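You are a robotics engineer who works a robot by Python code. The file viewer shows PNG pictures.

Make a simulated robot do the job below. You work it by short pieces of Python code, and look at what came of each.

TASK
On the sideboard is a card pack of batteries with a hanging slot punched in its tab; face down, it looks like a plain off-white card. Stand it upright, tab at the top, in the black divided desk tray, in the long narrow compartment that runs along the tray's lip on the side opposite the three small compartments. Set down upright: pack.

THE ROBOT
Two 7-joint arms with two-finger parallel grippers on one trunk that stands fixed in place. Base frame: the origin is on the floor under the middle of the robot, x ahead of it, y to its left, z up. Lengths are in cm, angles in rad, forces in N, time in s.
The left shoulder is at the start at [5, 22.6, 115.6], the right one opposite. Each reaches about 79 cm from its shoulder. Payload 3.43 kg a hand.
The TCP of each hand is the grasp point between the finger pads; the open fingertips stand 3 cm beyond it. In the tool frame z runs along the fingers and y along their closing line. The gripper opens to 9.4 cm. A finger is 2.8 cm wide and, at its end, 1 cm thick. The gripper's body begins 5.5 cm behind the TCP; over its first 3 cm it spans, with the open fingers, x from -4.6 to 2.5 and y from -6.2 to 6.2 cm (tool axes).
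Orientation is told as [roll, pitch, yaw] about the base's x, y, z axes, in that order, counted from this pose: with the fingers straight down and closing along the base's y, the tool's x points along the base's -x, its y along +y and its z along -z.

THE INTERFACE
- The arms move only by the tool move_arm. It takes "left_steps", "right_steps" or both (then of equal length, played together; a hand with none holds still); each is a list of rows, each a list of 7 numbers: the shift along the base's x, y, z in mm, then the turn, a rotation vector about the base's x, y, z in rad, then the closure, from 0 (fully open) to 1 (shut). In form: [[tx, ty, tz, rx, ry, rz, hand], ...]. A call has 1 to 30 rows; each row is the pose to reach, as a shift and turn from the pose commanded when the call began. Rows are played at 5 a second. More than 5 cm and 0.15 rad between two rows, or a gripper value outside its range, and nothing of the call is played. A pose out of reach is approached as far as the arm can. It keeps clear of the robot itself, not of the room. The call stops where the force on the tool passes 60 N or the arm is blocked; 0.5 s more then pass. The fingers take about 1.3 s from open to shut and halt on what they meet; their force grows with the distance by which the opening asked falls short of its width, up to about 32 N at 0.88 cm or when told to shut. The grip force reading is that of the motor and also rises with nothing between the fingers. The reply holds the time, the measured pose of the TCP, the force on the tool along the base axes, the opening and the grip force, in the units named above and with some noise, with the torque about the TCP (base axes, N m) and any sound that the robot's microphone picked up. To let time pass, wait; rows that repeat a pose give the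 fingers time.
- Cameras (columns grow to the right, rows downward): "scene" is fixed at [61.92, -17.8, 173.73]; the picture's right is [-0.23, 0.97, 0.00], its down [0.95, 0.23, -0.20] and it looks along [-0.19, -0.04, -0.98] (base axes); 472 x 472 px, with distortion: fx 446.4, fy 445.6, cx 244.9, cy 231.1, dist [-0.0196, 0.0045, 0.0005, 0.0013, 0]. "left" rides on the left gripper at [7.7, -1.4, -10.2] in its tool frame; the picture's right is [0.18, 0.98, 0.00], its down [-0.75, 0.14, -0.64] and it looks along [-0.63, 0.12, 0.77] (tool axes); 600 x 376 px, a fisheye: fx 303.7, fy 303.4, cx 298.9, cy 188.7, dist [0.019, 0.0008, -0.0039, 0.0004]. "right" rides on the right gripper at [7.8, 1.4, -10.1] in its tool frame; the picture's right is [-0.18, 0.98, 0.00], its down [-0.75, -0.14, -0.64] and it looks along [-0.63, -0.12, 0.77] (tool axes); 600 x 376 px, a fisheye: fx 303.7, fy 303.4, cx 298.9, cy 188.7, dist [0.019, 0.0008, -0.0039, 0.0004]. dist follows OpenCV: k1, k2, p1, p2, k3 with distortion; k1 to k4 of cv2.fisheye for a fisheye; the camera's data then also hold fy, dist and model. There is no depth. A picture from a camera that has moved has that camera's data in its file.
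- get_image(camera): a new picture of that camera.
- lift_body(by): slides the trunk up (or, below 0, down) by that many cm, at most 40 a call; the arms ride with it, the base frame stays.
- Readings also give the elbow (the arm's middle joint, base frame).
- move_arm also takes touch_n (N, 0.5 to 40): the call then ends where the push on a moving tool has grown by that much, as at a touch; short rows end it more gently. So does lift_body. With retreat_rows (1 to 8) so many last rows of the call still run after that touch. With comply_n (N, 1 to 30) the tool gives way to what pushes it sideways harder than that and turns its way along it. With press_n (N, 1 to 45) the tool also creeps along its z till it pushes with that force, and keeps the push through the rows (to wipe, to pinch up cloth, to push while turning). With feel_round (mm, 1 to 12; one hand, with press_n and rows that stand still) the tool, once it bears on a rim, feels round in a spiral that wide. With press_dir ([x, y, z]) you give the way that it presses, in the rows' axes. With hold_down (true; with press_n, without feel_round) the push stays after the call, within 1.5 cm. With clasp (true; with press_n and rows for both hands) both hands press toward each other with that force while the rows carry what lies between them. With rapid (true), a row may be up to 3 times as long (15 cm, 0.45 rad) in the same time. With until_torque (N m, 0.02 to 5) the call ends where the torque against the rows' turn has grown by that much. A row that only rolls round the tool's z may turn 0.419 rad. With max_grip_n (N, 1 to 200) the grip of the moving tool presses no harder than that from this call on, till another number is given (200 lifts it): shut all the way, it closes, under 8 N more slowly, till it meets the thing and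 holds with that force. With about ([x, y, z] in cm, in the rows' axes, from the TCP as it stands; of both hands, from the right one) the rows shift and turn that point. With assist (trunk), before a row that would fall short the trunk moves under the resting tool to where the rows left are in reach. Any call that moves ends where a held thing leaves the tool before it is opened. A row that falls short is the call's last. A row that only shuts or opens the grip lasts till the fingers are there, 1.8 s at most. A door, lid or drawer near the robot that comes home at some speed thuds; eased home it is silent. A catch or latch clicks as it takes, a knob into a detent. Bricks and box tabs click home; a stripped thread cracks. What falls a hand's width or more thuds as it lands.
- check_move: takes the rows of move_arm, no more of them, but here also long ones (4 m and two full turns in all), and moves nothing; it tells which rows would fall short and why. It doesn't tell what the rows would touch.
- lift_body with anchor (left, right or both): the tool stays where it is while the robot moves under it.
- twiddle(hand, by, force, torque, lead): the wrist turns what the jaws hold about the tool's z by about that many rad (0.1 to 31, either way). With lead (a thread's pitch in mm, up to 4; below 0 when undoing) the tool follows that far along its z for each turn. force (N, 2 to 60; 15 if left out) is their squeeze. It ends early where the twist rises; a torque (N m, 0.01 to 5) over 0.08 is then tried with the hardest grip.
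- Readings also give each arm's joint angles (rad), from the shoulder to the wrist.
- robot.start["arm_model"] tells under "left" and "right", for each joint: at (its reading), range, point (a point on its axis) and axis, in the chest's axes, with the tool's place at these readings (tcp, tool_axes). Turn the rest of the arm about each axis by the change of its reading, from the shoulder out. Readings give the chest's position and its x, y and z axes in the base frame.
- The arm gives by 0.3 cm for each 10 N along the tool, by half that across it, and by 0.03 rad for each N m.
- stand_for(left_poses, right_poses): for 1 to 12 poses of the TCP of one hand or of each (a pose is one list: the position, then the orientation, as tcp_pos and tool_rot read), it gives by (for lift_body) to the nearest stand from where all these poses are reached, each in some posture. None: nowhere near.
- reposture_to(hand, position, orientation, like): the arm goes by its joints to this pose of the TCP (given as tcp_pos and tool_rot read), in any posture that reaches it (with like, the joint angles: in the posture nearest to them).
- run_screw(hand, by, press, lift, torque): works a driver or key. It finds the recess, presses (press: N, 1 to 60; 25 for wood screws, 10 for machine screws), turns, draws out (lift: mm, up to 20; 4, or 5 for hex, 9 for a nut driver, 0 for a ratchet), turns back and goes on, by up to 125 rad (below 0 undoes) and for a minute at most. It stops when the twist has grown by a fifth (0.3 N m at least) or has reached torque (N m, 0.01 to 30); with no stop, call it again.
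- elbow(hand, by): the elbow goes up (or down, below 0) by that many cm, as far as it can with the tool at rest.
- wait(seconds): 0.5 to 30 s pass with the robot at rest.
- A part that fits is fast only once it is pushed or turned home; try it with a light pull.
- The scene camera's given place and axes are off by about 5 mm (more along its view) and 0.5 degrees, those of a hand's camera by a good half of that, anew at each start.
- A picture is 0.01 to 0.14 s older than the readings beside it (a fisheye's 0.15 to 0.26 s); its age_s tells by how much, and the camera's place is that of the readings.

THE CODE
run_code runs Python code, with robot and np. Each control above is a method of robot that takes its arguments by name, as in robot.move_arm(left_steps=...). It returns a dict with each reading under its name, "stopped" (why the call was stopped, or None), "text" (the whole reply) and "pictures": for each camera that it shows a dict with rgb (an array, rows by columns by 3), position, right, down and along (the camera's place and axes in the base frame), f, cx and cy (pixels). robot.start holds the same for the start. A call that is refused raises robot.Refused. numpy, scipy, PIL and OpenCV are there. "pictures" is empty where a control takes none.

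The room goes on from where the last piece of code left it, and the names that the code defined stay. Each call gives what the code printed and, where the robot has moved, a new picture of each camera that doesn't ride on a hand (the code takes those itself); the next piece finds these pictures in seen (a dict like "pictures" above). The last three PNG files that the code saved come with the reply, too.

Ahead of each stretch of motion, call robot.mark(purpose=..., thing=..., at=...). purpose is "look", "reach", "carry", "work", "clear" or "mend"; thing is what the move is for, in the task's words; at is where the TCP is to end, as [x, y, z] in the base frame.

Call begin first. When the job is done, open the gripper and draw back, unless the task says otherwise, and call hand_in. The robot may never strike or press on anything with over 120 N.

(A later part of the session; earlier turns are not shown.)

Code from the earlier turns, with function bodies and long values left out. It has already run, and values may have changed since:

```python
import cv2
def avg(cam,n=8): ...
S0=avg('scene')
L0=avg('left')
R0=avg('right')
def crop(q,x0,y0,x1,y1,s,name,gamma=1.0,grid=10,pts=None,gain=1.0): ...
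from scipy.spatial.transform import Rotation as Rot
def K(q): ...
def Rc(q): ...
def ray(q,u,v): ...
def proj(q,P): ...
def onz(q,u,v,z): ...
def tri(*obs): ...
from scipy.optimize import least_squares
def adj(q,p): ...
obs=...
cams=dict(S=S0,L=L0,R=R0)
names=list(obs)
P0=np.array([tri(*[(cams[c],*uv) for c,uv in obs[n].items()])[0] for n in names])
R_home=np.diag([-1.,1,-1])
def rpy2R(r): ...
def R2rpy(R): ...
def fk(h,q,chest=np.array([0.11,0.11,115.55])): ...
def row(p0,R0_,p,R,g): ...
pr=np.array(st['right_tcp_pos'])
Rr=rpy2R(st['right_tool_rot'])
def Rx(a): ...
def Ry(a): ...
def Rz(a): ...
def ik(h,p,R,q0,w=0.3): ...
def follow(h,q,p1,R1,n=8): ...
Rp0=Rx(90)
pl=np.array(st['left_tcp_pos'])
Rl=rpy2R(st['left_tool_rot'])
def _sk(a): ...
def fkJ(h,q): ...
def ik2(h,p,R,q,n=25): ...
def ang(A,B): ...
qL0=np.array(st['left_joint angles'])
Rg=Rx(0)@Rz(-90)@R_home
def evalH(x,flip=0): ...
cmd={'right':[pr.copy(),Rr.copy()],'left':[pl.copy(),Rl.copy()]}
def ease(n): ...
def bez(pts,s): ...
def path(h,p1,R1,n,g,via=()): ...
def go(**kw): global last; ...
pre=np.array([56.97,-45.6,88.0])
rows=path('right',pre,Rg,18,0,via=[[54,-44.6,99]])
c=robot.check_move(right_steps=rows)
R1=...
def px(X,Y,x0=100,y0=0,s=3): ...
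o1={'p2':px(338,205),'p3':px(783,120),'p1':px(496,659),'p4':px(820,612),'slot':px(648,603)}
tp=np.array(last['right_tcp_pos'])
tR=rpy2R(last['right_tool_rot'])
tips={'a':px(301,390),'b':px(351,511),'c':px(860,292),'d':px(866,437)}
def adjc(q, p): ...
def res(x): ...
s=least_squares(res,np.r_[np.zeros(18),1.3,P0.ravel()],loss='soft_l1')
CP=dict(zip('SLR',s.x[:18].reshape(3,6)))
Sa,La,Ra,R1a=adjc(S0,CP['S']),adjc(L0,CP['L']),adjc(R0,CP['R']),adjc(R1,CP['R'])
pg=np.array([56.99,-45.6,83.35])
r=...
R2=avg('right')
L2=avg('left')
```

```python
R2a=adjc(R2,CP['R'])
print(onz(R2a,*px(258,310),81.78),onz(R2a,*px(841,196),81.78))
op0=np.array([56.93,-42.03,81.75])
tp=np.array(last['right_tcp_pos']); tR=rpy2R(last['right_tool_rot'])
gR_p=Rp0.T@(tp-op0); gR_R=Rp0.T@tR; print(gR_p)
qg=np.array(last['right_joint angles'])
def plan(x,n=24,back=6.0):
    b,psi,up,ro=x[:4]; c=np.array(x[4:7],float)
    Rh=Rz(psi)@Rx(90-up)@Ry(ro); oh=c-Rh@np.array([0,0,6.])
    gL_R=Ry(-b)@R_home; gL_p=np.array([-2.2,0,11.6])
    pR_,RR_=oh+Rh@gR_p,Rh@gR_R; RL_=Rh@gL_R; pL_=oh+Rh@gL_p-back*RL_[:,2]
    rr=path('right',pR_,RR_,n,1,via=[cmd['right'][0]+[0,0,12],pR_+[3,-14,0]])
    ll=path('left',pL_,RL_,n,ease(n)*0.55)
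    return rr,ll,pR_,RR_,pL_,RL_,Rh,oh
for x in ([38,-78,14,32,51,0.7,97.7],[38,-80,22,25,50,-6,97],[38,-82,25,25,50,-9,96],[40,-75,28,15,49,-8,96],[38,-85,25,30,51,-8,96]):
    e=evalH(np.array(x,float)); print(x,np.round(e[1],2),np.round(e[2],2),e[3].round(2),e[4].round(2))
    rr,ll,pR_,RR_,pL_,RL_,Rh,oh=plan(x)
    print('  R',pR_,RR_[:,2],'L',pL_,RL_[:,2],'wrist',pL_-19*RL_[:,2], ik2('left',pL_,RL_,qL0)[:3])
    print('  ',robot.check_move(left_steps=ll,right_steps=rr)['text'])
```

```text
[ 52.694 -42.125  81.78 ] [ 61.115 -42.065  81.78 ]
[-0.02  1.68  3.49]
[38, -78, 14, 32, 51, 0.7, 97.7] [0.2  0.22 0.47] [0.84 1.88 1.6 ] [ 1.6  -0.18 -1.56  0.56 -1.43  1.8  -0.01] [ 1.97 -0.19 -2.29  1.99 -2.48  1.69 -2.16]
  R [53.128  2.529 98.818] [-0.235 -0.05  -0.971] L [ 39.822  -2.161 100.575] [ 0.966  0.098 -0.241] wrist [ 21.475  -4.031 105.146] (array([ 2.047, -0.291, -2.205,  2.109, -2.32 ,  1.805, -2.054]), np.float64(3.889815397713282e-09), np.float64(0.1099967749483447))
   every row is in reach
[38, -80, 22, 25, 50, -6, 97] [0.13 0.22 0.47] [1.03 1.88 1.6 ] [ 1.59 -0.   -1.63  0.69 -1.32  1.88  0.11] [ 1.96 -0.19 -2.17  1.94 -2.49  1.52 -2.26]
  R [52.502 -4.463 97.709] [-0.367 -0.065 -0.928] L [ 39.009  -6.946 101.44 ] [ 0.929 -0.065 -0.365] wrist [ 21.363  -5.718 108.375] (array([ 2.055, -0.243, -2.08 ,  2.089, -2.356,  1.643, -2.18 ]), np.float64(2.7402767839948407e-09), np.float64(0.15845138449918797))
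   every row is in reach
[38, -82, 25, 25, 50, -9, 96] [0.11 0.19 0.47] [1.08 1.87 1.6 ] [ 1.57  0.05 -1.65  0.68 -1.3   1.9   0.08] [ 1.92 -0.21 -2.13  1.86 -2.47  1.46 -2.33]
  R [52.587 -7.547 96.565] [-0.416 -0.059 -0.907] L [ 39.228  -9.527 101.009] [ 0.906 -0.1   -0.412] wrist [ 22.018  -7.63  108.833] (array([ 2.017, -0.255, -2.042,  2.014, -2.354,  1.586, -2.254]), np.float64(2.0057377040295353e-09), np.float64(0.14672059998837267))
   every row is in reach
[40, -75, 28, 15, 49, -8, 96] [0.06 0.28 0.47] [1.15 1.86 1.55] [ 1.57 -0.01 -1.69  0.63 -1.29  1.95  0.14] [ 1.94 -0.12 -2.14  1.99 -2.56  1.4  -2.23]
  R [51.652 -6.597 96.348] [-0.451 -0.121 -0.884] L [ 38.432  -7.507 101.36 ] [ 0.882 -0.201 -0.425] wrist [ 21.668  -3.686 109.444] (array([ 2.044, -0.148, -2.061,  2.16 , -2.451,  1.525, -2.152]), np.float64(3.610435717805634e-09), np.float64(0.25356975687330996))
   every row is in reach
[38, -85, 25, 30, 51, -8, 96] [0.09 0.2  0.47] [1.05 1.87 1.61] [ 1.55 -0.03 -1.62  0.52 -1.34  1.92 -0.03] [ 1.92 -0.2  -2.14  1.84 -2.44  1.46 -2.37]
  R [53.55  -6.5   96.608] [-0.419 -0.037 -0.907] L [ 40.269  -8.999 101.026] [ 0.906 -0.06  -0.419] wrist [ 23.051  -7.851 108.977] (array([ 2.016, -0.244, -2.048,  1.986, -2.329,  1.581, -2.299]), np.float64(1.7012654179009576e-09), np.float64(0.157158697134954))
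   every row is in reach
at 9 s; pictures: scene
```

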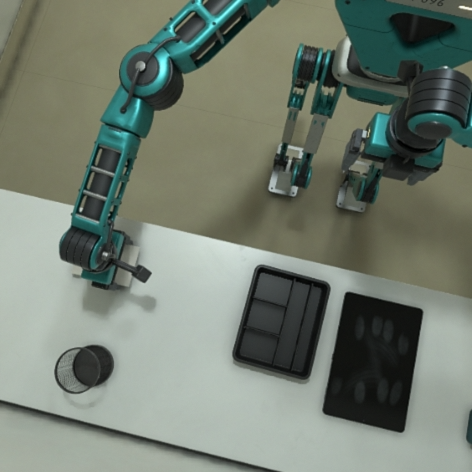

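```python
xH=[36,-80,22,25,49.5,-7,97]
rr,ll,pR_,RR_,pL_,RL_,Rh,oh=plan(xH,n=24,back=6.0)
gL_R=Ry(-36)@R_home; gL_p=np.array([-2.2,0,11.6]); opF=np.array([59.5,-4.3,80.2])
Rrest=Rz(-110)@R_home
Ls=[(pL_,RL_),(oh+Rh@gL_p,RL_),(oh+Rh@gL_p,RL_),(oh+Rh@gL_p,RL_),(opF+gL_p+[0,0,5],gL_R),(opF+gL_p,gL_R)]
Rs=[(pR_,RR_),(pR_,RR_),(pR_-4*RR_[:,2],RR_),([50,-26,102],Rrest),([50,-26,102],Rrest),([50,-26,102],Rrest)]
c=robot.check_move(left_steps=ll+[row(*cmd['left'],p,R,0.55) for p,R in Ls],right_steps=rr+[row(*cmd['right'],p,R,1) for p,R in Rs]); print(c['text'])
print(np.linalg.norm(np.diff(np.array(rr)[:,:3],axis=0),axis=1).max(),np.linalg.norm(np.diff(np.array(ll)[:,3:6],axis=0),axis=1).max())
print(np.array(rr)[:,:3]/10+cmd['right'][0])
if 'every row' in c['text'] and 'short' not in c['text']:
    robot.mark(purpose='carry',thing='card pack of batteries',at=[float(v) for v in pR_])
    go(left_steps=ll,right_steps=rr)
    R3=avg('right'); L3=avg('left'); S3=avg('scene')
    crop(R3,100,0,500,280,3,'a.png',grid=20); crop(L3,100,0,500,280,3,'b.png',grid=20); crop(S3,200,130,400,350,5,'c.png',grid=20)
```

```text
every row is in reach
34.52123014863454 0.12144447639913472
[[ 56.99  -45.599  83.503]
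 [ 56.988 -45.577  83.955]
 [ 56.981 -45.489  84.679]
 [ 56.964 -45.26   85.634]
 [ 56.927 -44.805  86.769]
 [ 56.865 -44.039  88.025]
 [ 56.769 -42.886  89.34 ]
 [ 56.632 -41.297  90.656]
 [ 56.45  -39.255  91.92 ]
 [ 56.221 -36.779  93.09 ]
 [ 55.943 -33.925  94.132]
 [ 55.621 -30.782  95.029]
 [ 55.261 -27.459  95.773]
 [ 54.871 -24.081  96.366]
 [ 54.462 -20.77   96.82 ]
 [ 54.047 -17.641  97.153]
 [ 53.639 -14.786  97.383]
 [ 53.252 -12.275  97.534]
 [ 52.898 -10.149  97.625]
 [ 52.591  -8.429  97.675]
 [ 52.34   -7.112  97.698]
 [ 52.154  -6.189  97.707]
 [ 52.04   -5.644  97.709]
 [ 52.002  -5.463  97.709]]
clock: 12.3
left_tcp_pos: [36.29, -4.92, 105.99]
left_tool_rot: [0.521, -0.282, -0.695]
left_contact_force: [-0.5, -0.3, 0.0]
left_torque: [0.02, 0.0, 0.02]
left_opening: 6.82
left_gripper_force: 0.1
left_joint angles: [2.0, -0.052, -1.679, 1.855, -1.63, 1.719, -1.904]
left_elbow: [32.62, 19.01, 128.23]
right_tcp_pos: [55.89, -33.07, 94.42]
right_tool_rot: [-0.117, -0.138, -1.992]
right_contact_force: [0.3, -0.1, 0.6]
right_torque: [-0.01, 0.0, 0.02]
right_opening: 6.16
right_gripper_force: 0.1
right_joint angles: [1.473, 0.641, -1.461, 0.97, -1.686, 1.749, -0.819]
right_elbow: [30.38, -39.26, 113.44]
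left joints allow a turn about the tool's z of: [1.047, -4.887]
right joints allow a turn about the tool's z of: [3.84, -2.094]
trunk travel left (down, up): [-18.3, 8.4]
chest position: [0.1, 0.1, 115.52]
chest axes: [[1.0, 0.0, 0.0001], [0.0, 1.0, 0.0001], [-0.0001, -0.0001, 1.0]]
stopped in row 12 (right hand): the held thing left the tool; the commanded pose is now the measured one
at 15 s; pictures: scene, a.png, b.png, c.png
```

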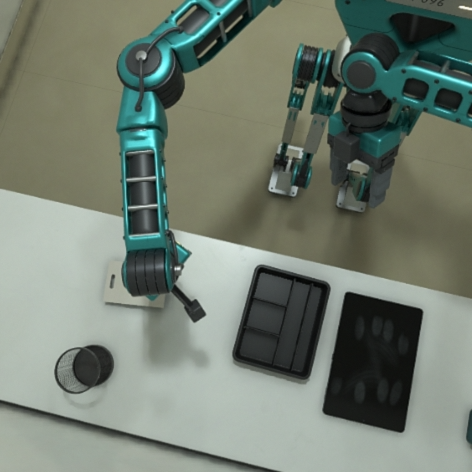

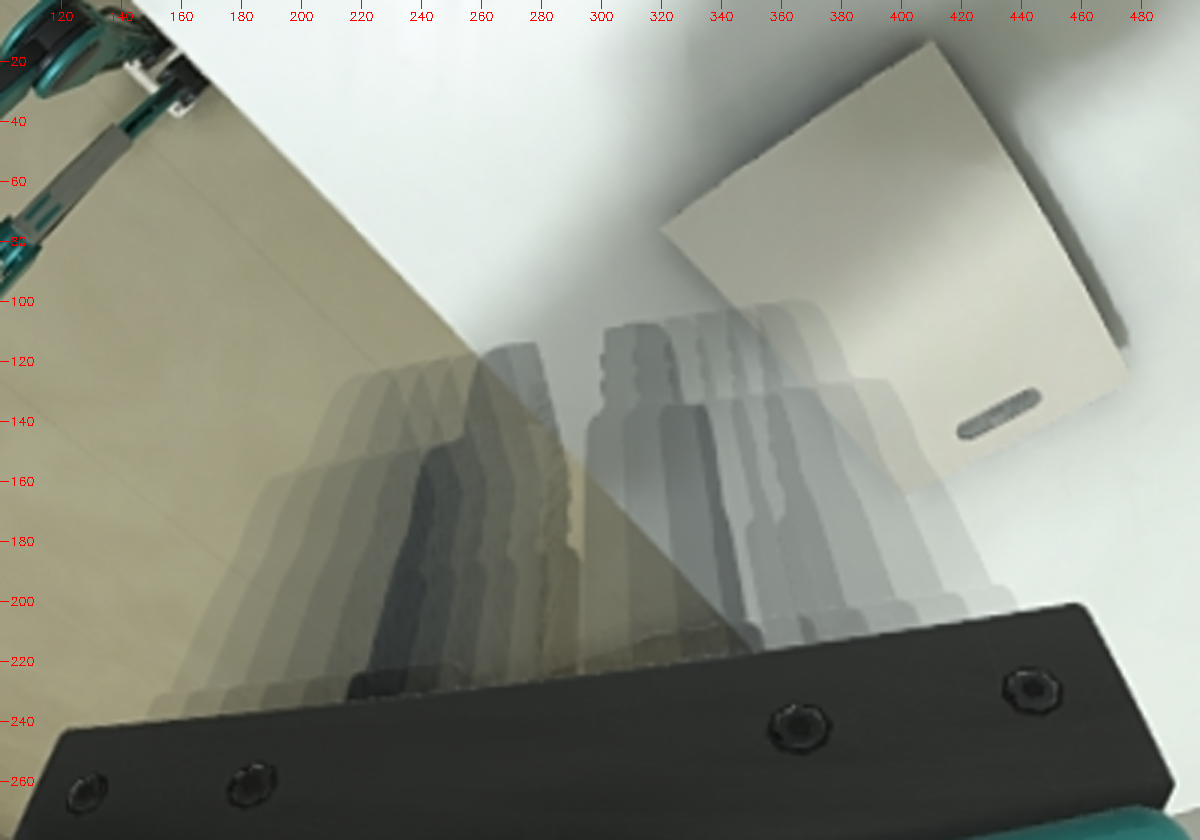

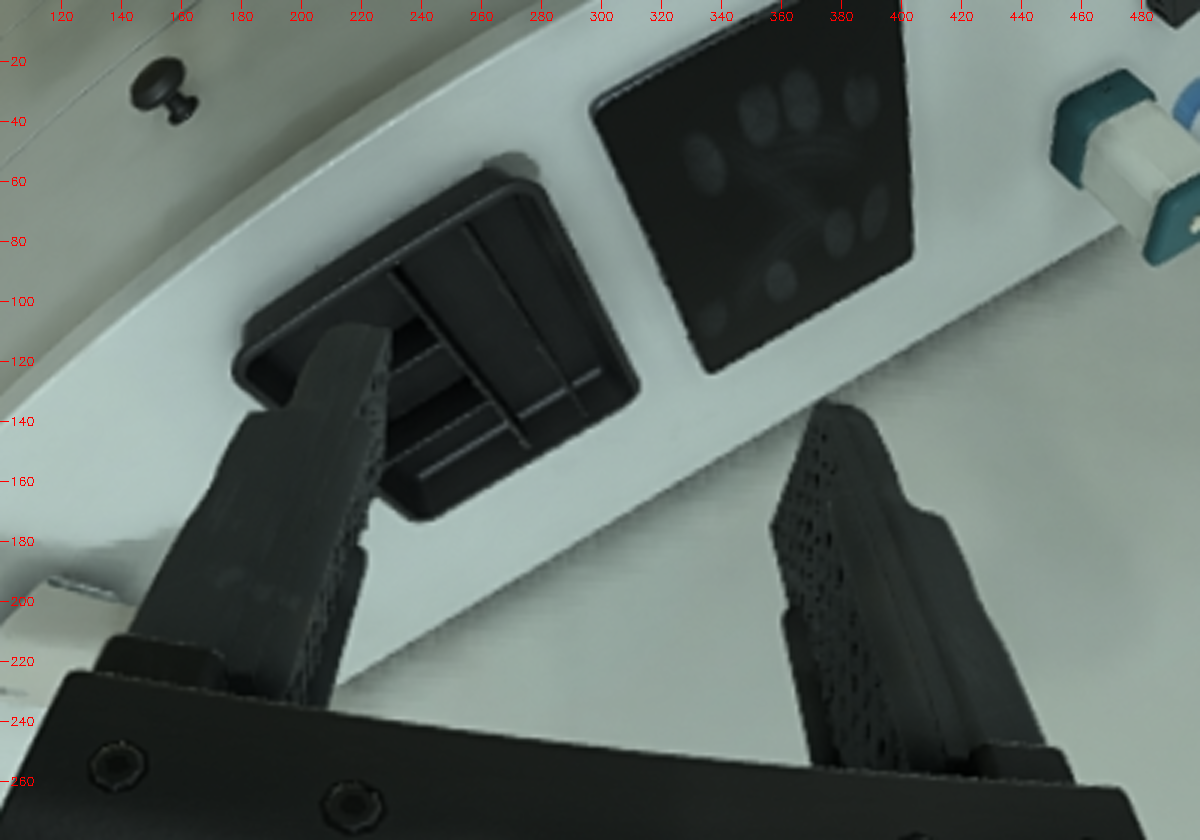

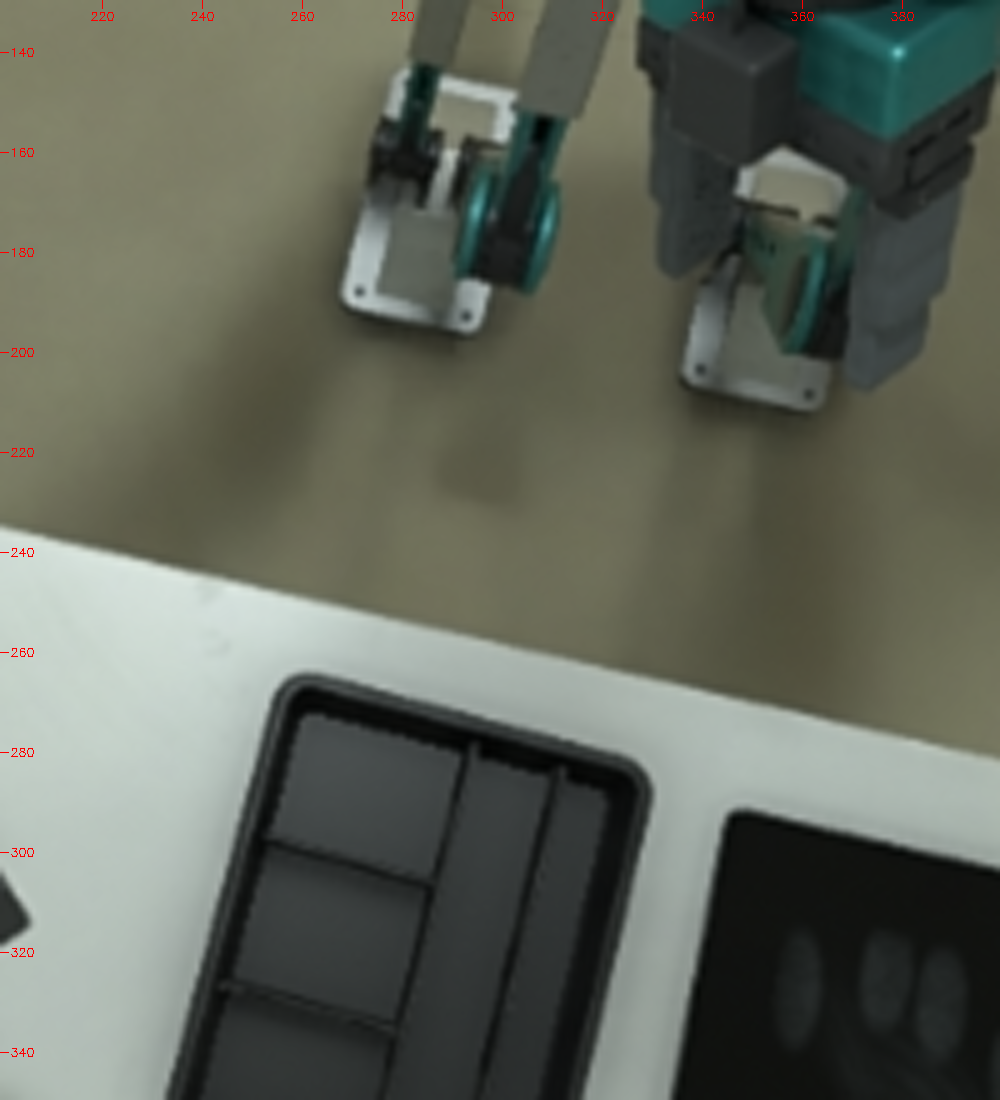

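```python
R3=avg('right'); L3=avg('left'); S3=avg('scene')
crop(R3,300,0,500,180,6,'a.png',grid=20); crop(L3,70,170,170,260,10,'b.png',grid=10); crop(S3,90,240,190,330,10,'c.png',grid=10)
```

```text
at 15 s; pictures: a.png, b.png, c.png
```

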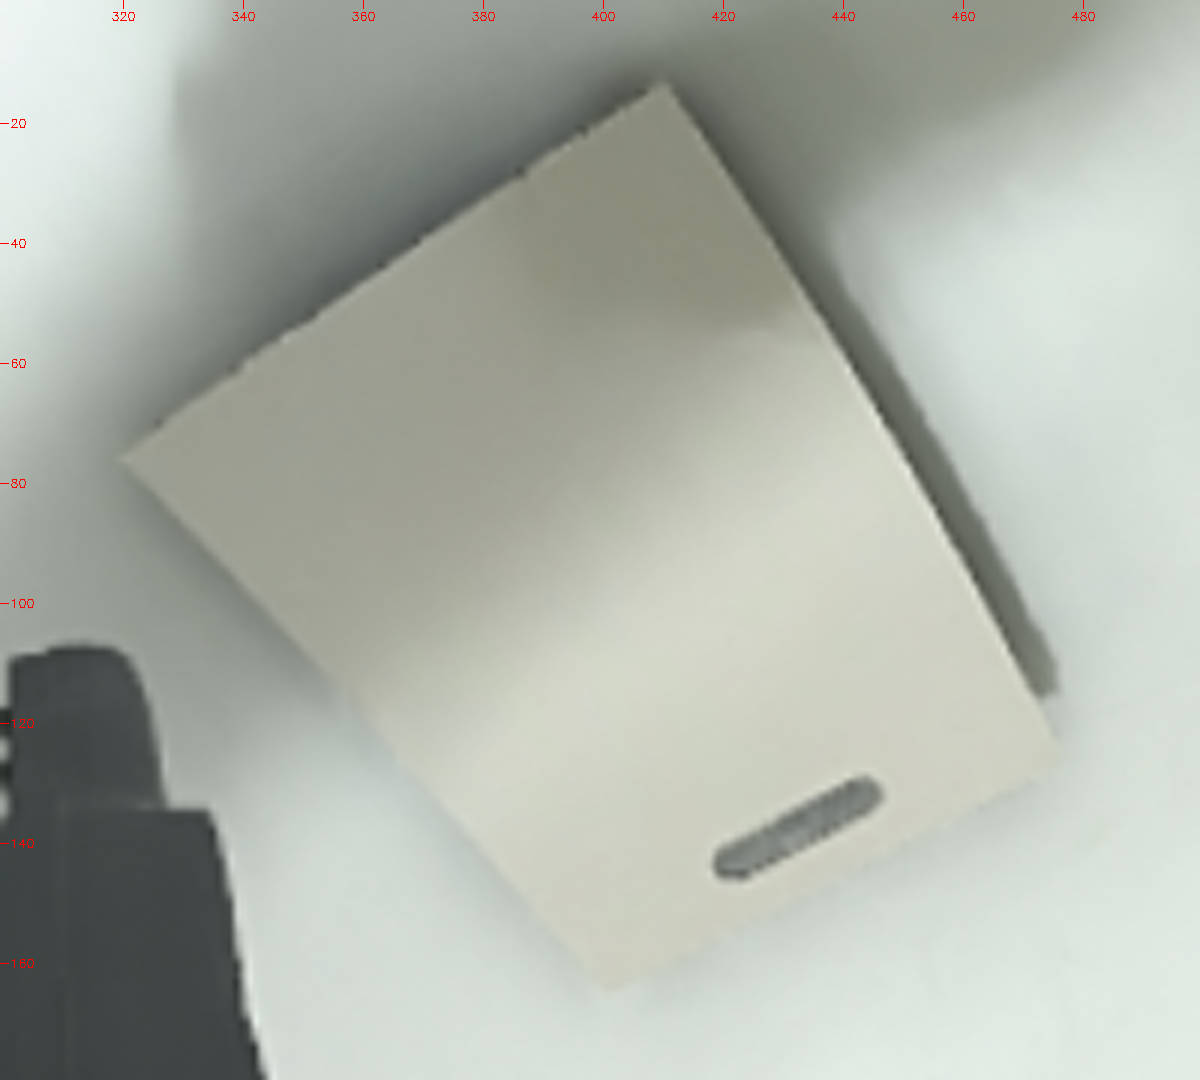

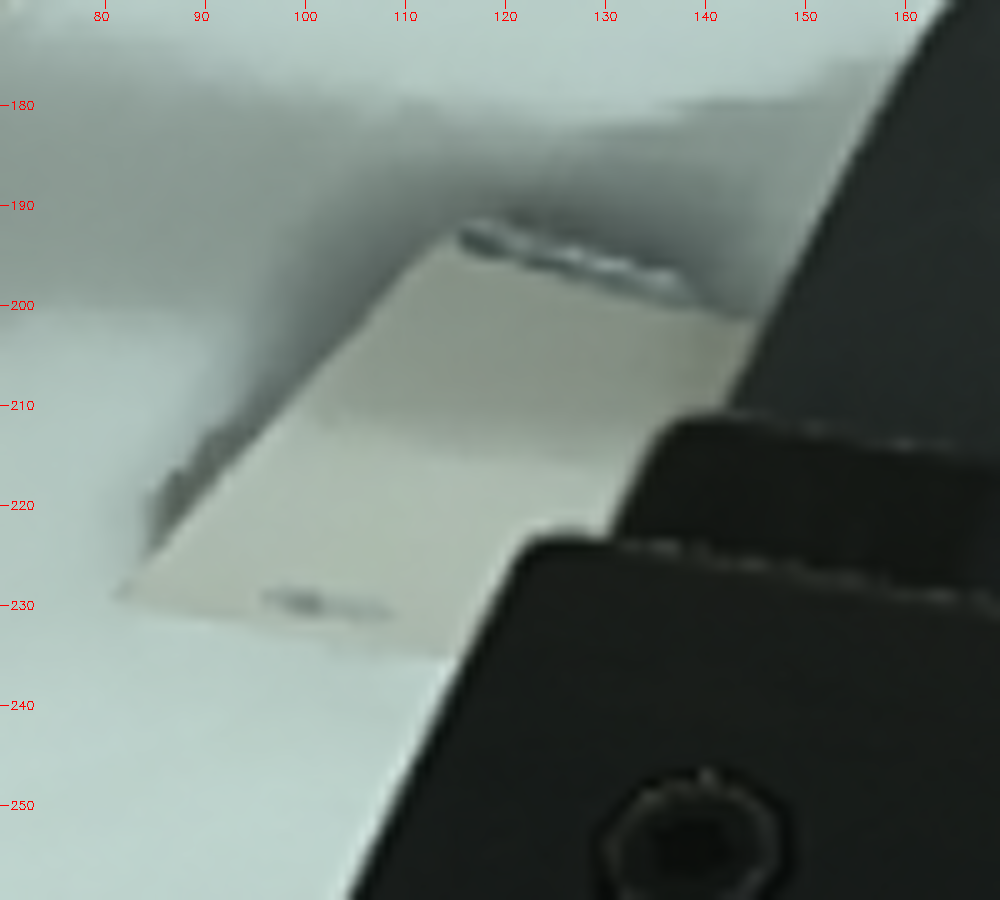

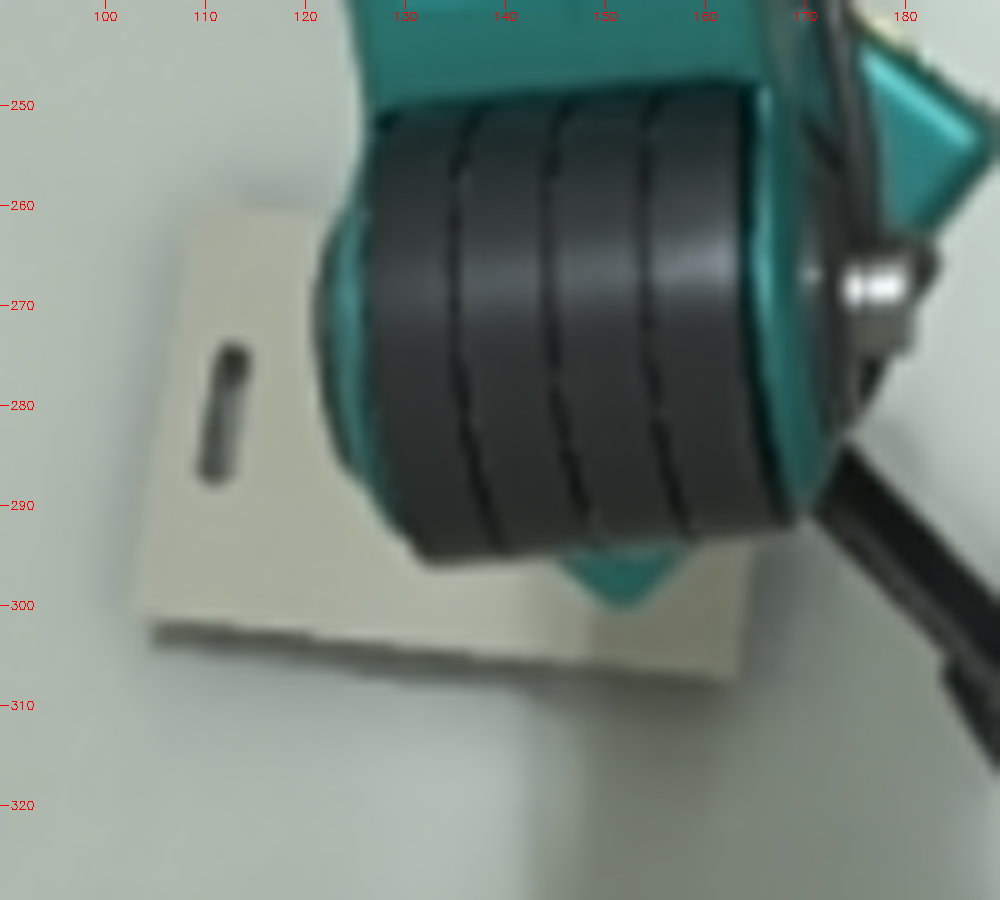

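```python
R3a,L3a,S3a=adjc(R3,CP['R']),adjc(L3,CP['L']),adjc(S3,CP['S'])
o3={'p2':px(120,459,300,0,6),'p3':px(665,80,300,0,6),'p1':px(608,993,300,0,6),'p4':px(1066,764,300,0,6),'slot':px(798,828,300,0,6)}
C={k:onz(R3a,*uv,81.75) for k,uv in o3.items()}
for k in C: print(k,C[k])
print(tri((R3a,*o3['p1']),(L3a,80.7,229.3),(S3a,108.7,260)))
print(tri((R3a,*o3['p3']),(S3a,163.3,307.5)))
print(tri((R3a,*o3['slot']),(S3a,111.8,281),(L3a,102,230.2)))
u=C['p1']+C['p4']-C['p2']-C['p3']; w=C['p3']+C['p4']-C['p1']-C['p2']
print(np.linalg.norm(u)/2,np.linalg.norm(w)/2,np.degrees(np.arctan2(u[1],u[0]))+90,np.degrees(np.arctan2(w[1],w[0])))
op1=(C['p2']+C['p3'])/2; psi1=np.degrees(np.arctan2(u[1],u[0]))+90; Rp1=Rz(psi1)@Rx(90)
print(op1,psi1)
for uv in ((117,191),(137.5,196.7)): print('blister lower edge',Rp1.T@(onz(L3a,*uv,80.05)-op1))
for uv in ((114.5,193.5),(127,197.3),(145,201.5)): print('card edge',Rp1.T@(onz(L3a,*uv,81.75)-op1))
# front edge
for q,uvs in ((R3a,[px(175,0),px(480,360)]),(L3a,[px(0,420),px(300,195),px(620,0)]),(S3a,[(236,244.5),(10,191),(400,281)]),(R1a,[px(42,0),px(220,430)])):
    for uv in uvs: print(onz(q,*uv,80.0),onz(q,*uv,79.6))
crop(R2,170,70,250,210,8,'a.png',gamma=0.6); crop(R2,350,60,430,200,8,'b.png',gamma=0.6); crop(R3,220,90,360,230,8,'c.png',gamma=0.6)
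```

```text
p2 [ 54.999 -34.994  81.75 ]
p3 [ 63.45  -33.858  81.75 ]
p1 [ 56.642 -47.304  81.75 ]
p4 [ 65.03  -46.311  81.75 ]
slot [ 60.673 -45.472  81.75 ]
(array([ 56.76, -47.38,  81.81]), [0.15, 0.05, 0.13])
(array([ 63.56, -34.06,  81.13]), [0.07, 0.07])
(array([ 60.76, -45.55,  81.91]), [0.18, 0.11, 0.12])
12.486165458523967 8.48674496851067 7.416495728241017 7.2025122287429815
[ 59.224 -34.426  81.75 ] 7.416495728241017
blister lower edge [-2.204 -1.7    1.276]
blister lower edge [ 2.395 -1.7    1.293]
card edge [-3.724 -0.     0.089]
card edge [-1.041 -0.     0.2  ]
card edge [ 2.88  -0.     0.065]
[ 48.051 -21.918  80.   ] [ 47.813 -21.848  79.6  ]
[ 46.979 -36.491  80.   ] [ 46.722 -36.67   79.6  ]
[ 46.834 -27.937  80.   ] [ 47.111 -28.245  79.6  ]
[ 47.669 -10.474  80.   ] [ 47.957 -10.561  79.6  ]
[47.767  4.926 80.   ] [48.056  5.033 79.6  ]
[ 47.367 -22.674  80.   ] [ 47.305 -22.695  79.6  ]
[ 47.122 -73.508  80.   ] [ 47.059 -73.748  79.6  ]
[47.072 12.511 80.   ] [47.008 12.64  79.6  ]
[ 47.138 -35.99   80.   ] [ 46.889 -35.946  79.6  ]
[ 47.219 -47.171  80.   ] [ 46.972 -47.37   79.6  ]
at 15 s; pictures: a.png, b.png, c.png
```

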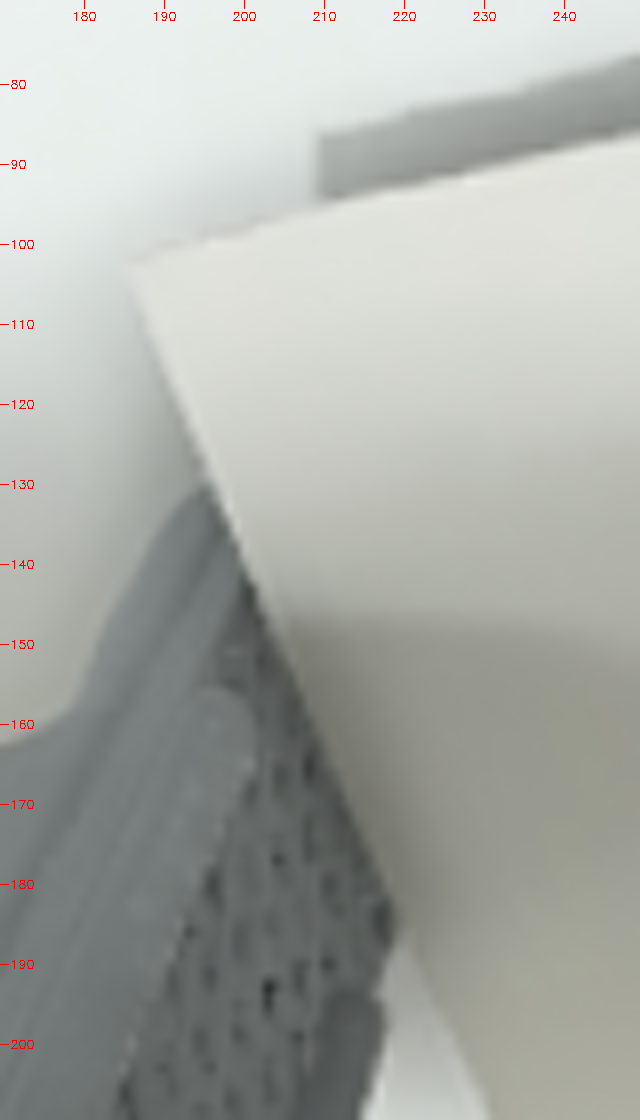

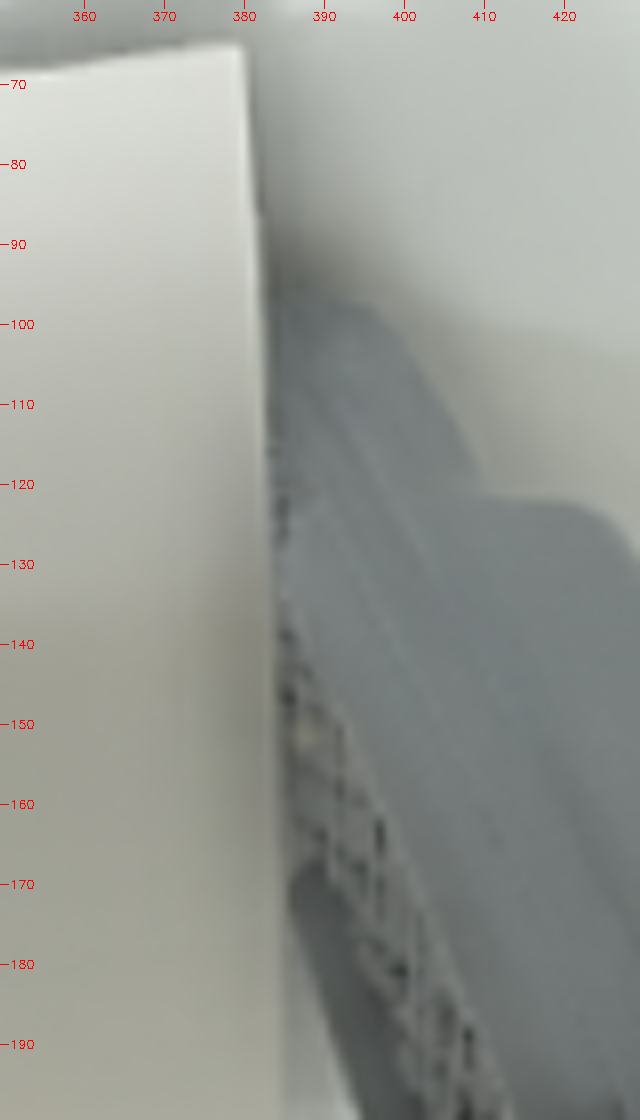

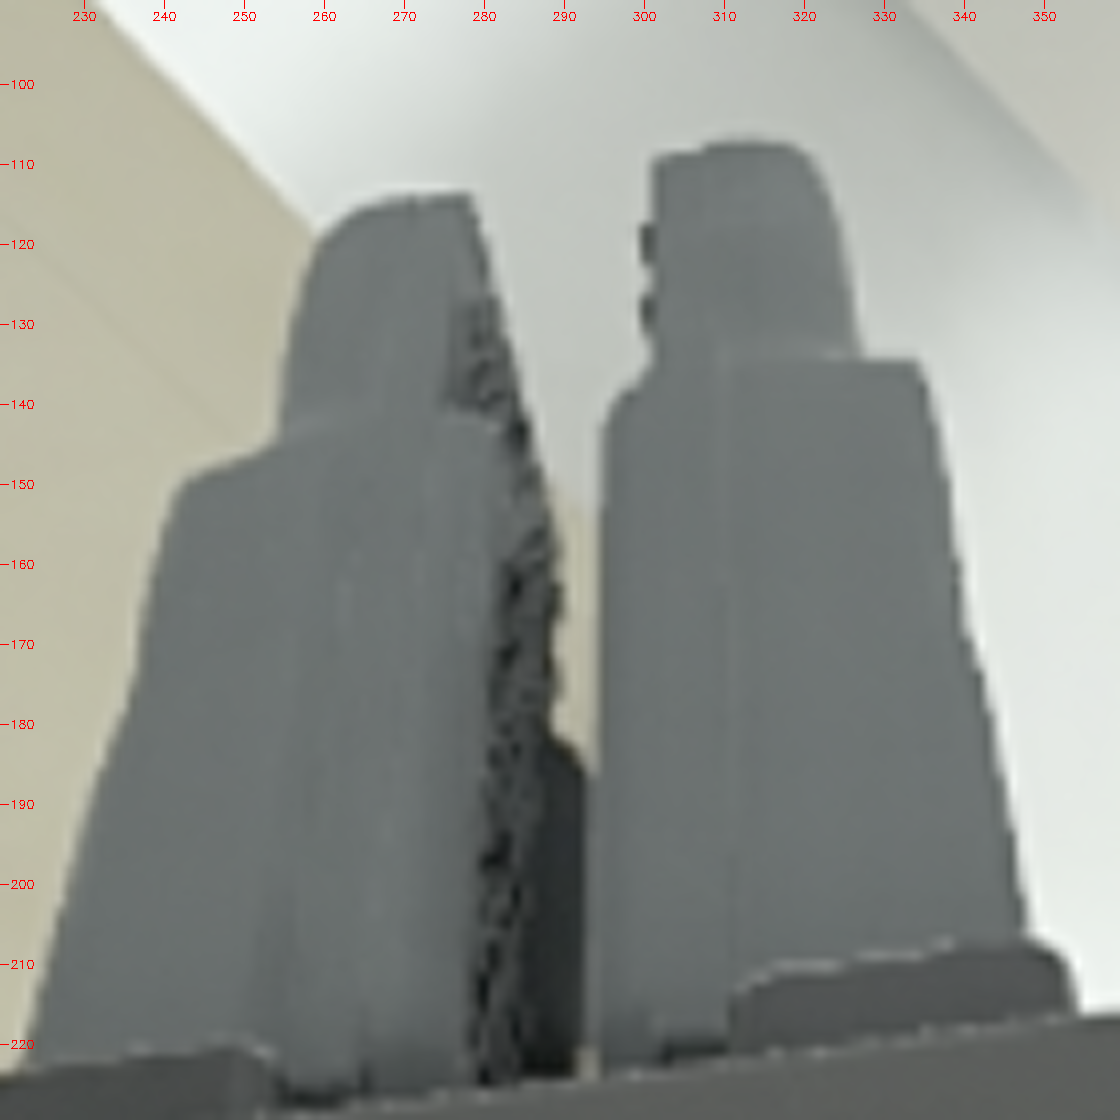

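```python
qL1=np.array(last['left_joint angles']); qR1=np.array(last['right_joint angles'])
def follow2(h,q,p1,R1,n=8):
    p0,R0_,_,_=fkJ(h,q); rv=cv2.Rodrigues(R1@R0_.T)[0][:,0]; worst=0; mm=9
    for s in np.linspace(0,1,n+1)[1:]:
        q,e,m,pts=ik2(h,p0+(p1-p0)*s,cv2.Rodrigues(rv*s)[0]@R0_,q,7); worst=max(worst,e); mm=min(mm,m)
    return q,worst,mm,np.linalg.norm(rv),pts
for flip in (0,1):
 for b in (30,45,60):
  for psi in (-60,-80,-100,-120):
    Rh=Rz(psi)@Rx(90); oh=np.array([47.1,-28,81.7])-Rh@np.array([0,0,6.9])
    gL_R=Ry(-b)@Rz(180*flip)@R_home; gL_p=np.array([-2.2,0,11.6])
    q2,e2,m2,a2,pts=follow2('left',qL1,oh+Rh@gL_p,Rh@gL_R)
    q3,e3,m3,a3,_=follow2('left',q2,opF+gL_p,gL_R)
    print(flip,b,psi,'err',np.round([e2,e3],1),'m',np.round([m2,m3],2),'rot',np.round([a2,a3],2),q2.round(1),q3.round(1),pts[3].round(0))
```

```text
0 30 -60 err [34.7  0. ] m [0.   0.03] rot [1.27 1.83] [ 0.9 -0.4 -2.6  0.6 -2.9  1.7 -2.5] [ 1.5  0.  -1.7  1.2 -2.2  1.3 -1.8] [26. 10. 97.]
0 30 -80 err [27.7  0. ] m [0.   0.05] rot [1.47 1.72] [ 1.1 -0.4 -2.6  1.  -2.9  1.5 -2.3] [ 1.5  0.  -1.7  1.2 -2.1  1.3 -1.8] [ 29.  10. 102.]
0 30 -100 err [27.8  0. ] m [0.   0.03] rot [1.72 1.57] [ 1.3 -0.4 -2.6  1.2 -2.9  1.4 -2. ] [ 1.5  0.  -1.7  1.2 -2.1  1.3 -1.8] [ 31.  10. 106.]
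0 30 -120 err [35.7  0. ] m [0.   0.02] rot [1.98 1.35] [ 1.4 -0.4 -2.6  1.3 -2.9  1.3 -1.7] [ 1.5  0.  -1.7  1.2 -2.1  1.2 -1.8] [ 32.  10. 109.]
0 45 -60 err [30.8  0. ] m [0.   0.05] rot [1.42 1.7 ] [ 1.  -0.4 -2.6  0.9 -2.9  1.6 -2.4] [ 1.5  0.1 -1.8  1.4 -2.4  1.2 -1.5] [ 28.  10. 100.]
0 45 -80 err [28.2  0. ] m [0.   0.01] rot [1.65 1.53] [ 1.2 -0.4 -2.6  1.1 -2.9  1.4 -2.1] [ 1.5  0.1 -1.8  1.4 -2.4  1.2 -1.5] [ 30.  10. 104.]
0 45 -100 err [33.5  0.2] m [0. 0.] rot [1.91 1.32] [ 1.3 -0.4 -2.6  1.3 -2.9  1.3 -1.8] [ 1.5  0.1 -1.9  1.4 -2.4  1.2 -1.5] [ 32.  10. 108.]
0 45 -120 err [44.3  0.3] m [0. 0.] rot [2.19 1.06] [ 1.4 -0.4 -2.6  1.4 -2.9  1.3 -1.5] [ 1.6  0.1 -1.9  1.4 -2.4  1.2 -1.5] [ 32.  10. 110.]
0 60 -60 err [29.7  0.1] m [0. 0.] rot [1.59 1.54] [ 1.1 -0.4 -2.6  1.  -2.9  1.4 -2.2] [ 1.6  0.  -2.   1.5 -2.7  1.2 -1.2] [ 30.  10. 103.]
0 60 -80 err [32.3  0.6] m [0. 0.] rot [1.85 1.32] [ 1.3 -0.4 -2.6  1.2 -2.9  1.3 -1.9] [ 1.6  0.  -2.1  1.5 -2.6  1.2 -1.2] [ 31.  10. 107.]
0 60 -100 err [41.3  0.8] m [0. 0.] rot [2.12 1.07] [ 1.4 -0.4 -2.6  1.3 -2.9  1.3 -1.6] [ 1.6  0.  -2.1  1.5 -2.6  1.2 -1.2] [ 32.  10. 109.]
0 60 -120 err [53.5  0.8] m [0. 0.] rot [2.41 0.79] [ 1.4 -0.4 -2.6  1.4 -2.9  1.3 -1.3] [ 1.6 -0.  -2.1  1.5 -2.6  1.2 -1.2] [ 32.  10. 110.]
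1 30 -60 err [34.5  0. ] m [0.   0.04] rot [2.49 1.81] [ 0.9 -0.4 -2.5  0.6 -2.9  1.7  0.6] [ 1.4  0.  -1.6  1.2 -2.2  1.3  1.3] [26. 10. 97.]
1 30 -80 err [27.5  0. ] m [0.   0.05] rot [2.35 1.72] [ 1.1 -0.4 -2.6  1.  -2.9  1.5  0.8] [ 1.5  0.  -1.7  1.2 -2.2  1.3  1.3] [ 29.  10. 102.]
1 30 -100 err [26.1  0. ] m [0.   0.02] rot [2.23 1.64] [ 1.3 -0.4 -2.6  1.2 -2.9  1.3  1. ] [ 1.5  0.  -1.7  1.2 -2.1  1.3  1.3] [ 31.  10. 106.]
1 30 -120 err [ 1.2 27.7] m [0. 0.] rot [2.15 2.42] [ 0.5 -0.1 -1.2  1.  -2.6 -0.2 -1.7] [ 1.1 -0.  -1.1  1.2 -2.6  1.5  1. ] [20. 17. 90.]
1 45 -60 err [30.6  0. ] m [0.   0.04] rot [2.38 1.7 ] [ 1.  -0.4 -2.6  0.9 -2.9  1.6  0.8] [ 1.5  0.1 -1.8  1.4 -2.4  1.2  1.6] [ 28.  10. 100.]
1 45 -80 err [27.9  0. ] m [0. 0.] rot [2.26 1.54] [ 1.2 -0.4 -2.6  1.1 -2.9  1.4  1. ] [ 1.5  0.1 -1.8  1.4 -2.4  1.2  1.6] [ 30.  10. 104.]
1 45 -100 err [ 6.6 25.8] m [0. 0.] rot [2.17 2.2 ] [ 0.4 -0.2 -1.   1.  -2.6 -0.2 -1.9] [ 0.9 -0.  -1.   1.4 -2.9  1.5  1. ] [16. 15. 88.]
1 45 -120 err [0. 0.] m [0.29 0.27] rot [2.1  2.42] [ 0.9 -0.1 -1.8  0.9 -2.2 -0.5 -1.4] [ 0.8 -0.1 -0.8  1.4 -0.1 -1.5 -2.3] [29. 17. 97.]
1 60 -60 err [29.4  0.2] m [0. 0.] rot [2.29 1.54] [ 1.1 -0.4 -2.6  1.  -2.9  1.4  0.9] [ 1.6  0.  -2.   1.5 -2.7  1.2  1.9] [ 30.  10. 103.]
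1 60 -80 err [20.6 31.8] m [0. 0.] rot [2.19 1.99] [ 0.2 -0.3 -0.9  1.  -2.9 -0.2 -1.9] [ 0.2 -0.4 -0.   1.8 -2.9  0.8 -0.2] [13. 11. 89.]
1 60 -100 err [ 0.  25.4] m [0.23 0.  ] rot [2.11 2.2 ] [ 0.7 -0.1 -1.5  1.  -2.5 -0.3 -1.5] [ 0.2 -0.4 -0.1  1.7 -2.9  0.8 -0.1] [25. 18. 93.]
1 60 -120 err [16.4  0. ] m [0.   0.17] rot [2.07 2.08] [ 0.6 -0.3 -0.6  0.6 -1.2  1.  -3. ] [ 0.7 -0.  -1.   1.5 -0.3 -1.3 -2.1] [23. 12. 93.]
at 15 s; pictures: none, as the robot has not moved
```

```python
op1=np.array([59.27,-34.47,81.75]); Rp1=Rz(7.3)@Rx(90)
gR_p=np.array([0,1.55,4.0]); gR_R=Rp0.T@Rz(-90)@R_home
pg1,Rg1=op1+Rp1@gR_p,Rp1@gR_R
for psi,b,y0 in ((-65,25,-32),(-65,15,-32),(-60,15,-30),(-60,20,-26),(-55,15,-30),(-70,25,-26)):
    Re=Rz(psi)@Rx(90); oe=np.array([47.1,0,81.75])-Re@np.array([0,0,7.1]); oe[1]=y0
    gT_R=Ry(-b)@R_home; gT_p=np.array([0,0,9.7])-1.8*gT_R[:,2]
    q=follow2('right',qR1,pg1,Rg1)[0]; q1,e1,m1,a1,_=follow2('right',q,oe+Re@gR_p,Re@gR_R)
    pT,RT=oe+Re@gT_p,Re@gT_R
    q2,e2,m2,a2,pts=follow2('right',q1,pT-6*RT[:,2],RT,14); q2b,e2b,m2b,_,_=follow2('right',q2,pT,RT,3)
    q3,e3,m3,a3,pts3=follow2('right',q2b,opF+gT_p+[0,0,5],gT_R,14)
    print(psi,b,y0,'err',np.round([e1,e2,e2b,e3],1),'m',np.round([m1,m2,m2b,m3],2),'rot',np.round([a1,a2,a3],2),q1.round(1),q2.round(1),q3.round(1),pts[3].round(0),pts3[3].round(0))
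    Lp=(np.array([33,17,107.]),Rz(-38)@Ry(-24)@R_home)
    Rs=[(pg1,Rg1),(oe+Re@gR_p,Re@gR_R),(oe+Re@gR_p+[0,0,4],Re@gR_R),(pT-6*RT[:,2],RT),(pT,RT),(pT+[0,0,4],RT),(opF+gT_p+[0,0,5],gT_R),(opF+gT_p,gT_R)]
    print('   ',robot.check_move(left_steps=[row(*cmd['left'],*Lp,0)]*len(Rs),right_steps=[row(*cmd['right'],p,R,0) for p,R in Rs])['text'])
def handcam(h,p,R):
    q0={'left':L0,'right':R0}[h]; p0={'left':pl,'right':pr}[h]; R0_={'left':Rl,'right':Rr}[h]
    q=dict(q0); D=R@R0_.T; q['position']=p+D@(q0['position']-p0); q['right'],q['down'],q['along']=(D@Rc(q0)).T; return q
print(proj(handcam('left',*Lp),[opF+[-4,0,0],opF+[4,0,0],opF+[-4,0,12],opF+[4,0,12]]))
```

```text
-65 25 -32 err [ 0.  58.2 52.8  0.9] m [0.68 0.   0.   0.  ] rot [1.26 1.86 2.08] [ 1.3  0.9 -1.6  1.4 -1.7  1.3  0.1] [ 0.8  1.4 -2.2  2.5 -2.9  1.7  0.5] [ 1.7  0.3 -1.8  1.4 -1.9  1.2 -2. ] [  8. -52. 111.] [ 35. -29. 118.]
    right hand would fall short: row 4, 5, 6, 7 (row 4: joint 5 at its end (1 is at the shoulder); short by 7.4 cm and 0.977 rad; another posture of the arm reaches the last pose; with assist the robot looks for a place from which the rows are in reach)
-65 15 -32 err [ 0.  64.  57.4  1.6] m [0.68 0.   0.   0.  ] rot [1.26 1.95 2.21] [ 1.3  0.9 -1.6  1.4 -1.7  1.3  0.1] [ 0.3  1.5 -1.7  2.5 -2.9  1.6  0.6] [ 1.6  0.2 -1.6  1.2 -1.8  1.4 -2.2] [  6. -53. 113.] [ 35. -27. 116.]
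    right hand would fall short: row 4, 5, 6, 7 (row 4: joint 5 at its end (1 is at the shoulder); short by 7.4 cm and 1.03 rad; another posture of the arm reaches the last pose; with assist the robot looks for a place from which the rows are in reach)
-60 15 -30 err [ 0.  66.1 59.4  1.8] m [0.68 0.   0.   0.  ] rot [1.17 1.95 2.22] [ 1.3  0.9 -1.6  1.4 -1.7  1.3  0. ] [ 0.1  1.6 -1.6  2.5 -2.9  1.5  0.6] [ 1.6  0.2 -1.6  1.2 -1.8  1.4 -2.2] [  5. -53. 113.] [ 35. -27. 115.]
    every row is in reach
-60 20 -26 err [ 0.  62.4 55.7  0.9] m [0.68 0.   0.   0.  ] rot [1.17 1.91 2.04] [ 1.3  0.8 -1.6  1.5 -1.7  1.3  0.1] [ 0.6  1.4 -2.1  2.5 -2.9  1.7  0.5] [ 1.6  0.2 -1.7  1.3 -1.8  1.3 -2.1] [  8. -52. 110.] [ 35. -28. 117.]
    right hand would fall short: row 4, 5, 6, 7 (row 4: joint 5 at its end (1 is at the shoulder); short by 7.6 cm and 1.012 rad; another posture of the arm reaches the last pose; with assist the robot looks for a place from which the rows are in reach)
-55 15 -30 err [ 0.  68.8 62.5  2.6] m [0.68 0.   0.   0.  ] rot [1.09 1.95 2.26] [ 1.3  0.9 -1.6  1.4 -1.7  1.3 -0.1] [-0.1  1.6 -1.4  2.5 -2.9  1.5  0.7] [ 1.5  0.2 -1.5  1.2 -1.8  1.4 -2.2] [  5. -53. 115.] [ 35. -27. 115.]
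    every row is in reach
-70 25 -26 err [ 0.  24.9 22.2  2.5] m [0.68 0.   0.   0.  ] rot [1.35 1.86 2.37] [ 1.3  0.8 -1.6  1.5 -1.7  1.3  0.3] [ 1.5  0.1 -2.6  2.2 -2.9  2.   1.7] [ 1.8  0.2 -2.1  1.4 -1.6  1.  -1.9] [ 35. -24. 111.] [ 34. -27. 123.]
    right hand would fall short: row 4, 5, 6, 7 (row 4: joint 3, 5 at its end (1 is at the shoulder); short by 6.7 cm and 0.873 rad; another posture of the arm reaches the last pose; with assist the robot looks for a place from which the rows are in reach)
[[264.487 122.151]
 [287.508 146.243]
 [254.04  183.356]
 [280.969 203.593]]
at 15 s; pictures: scene
```

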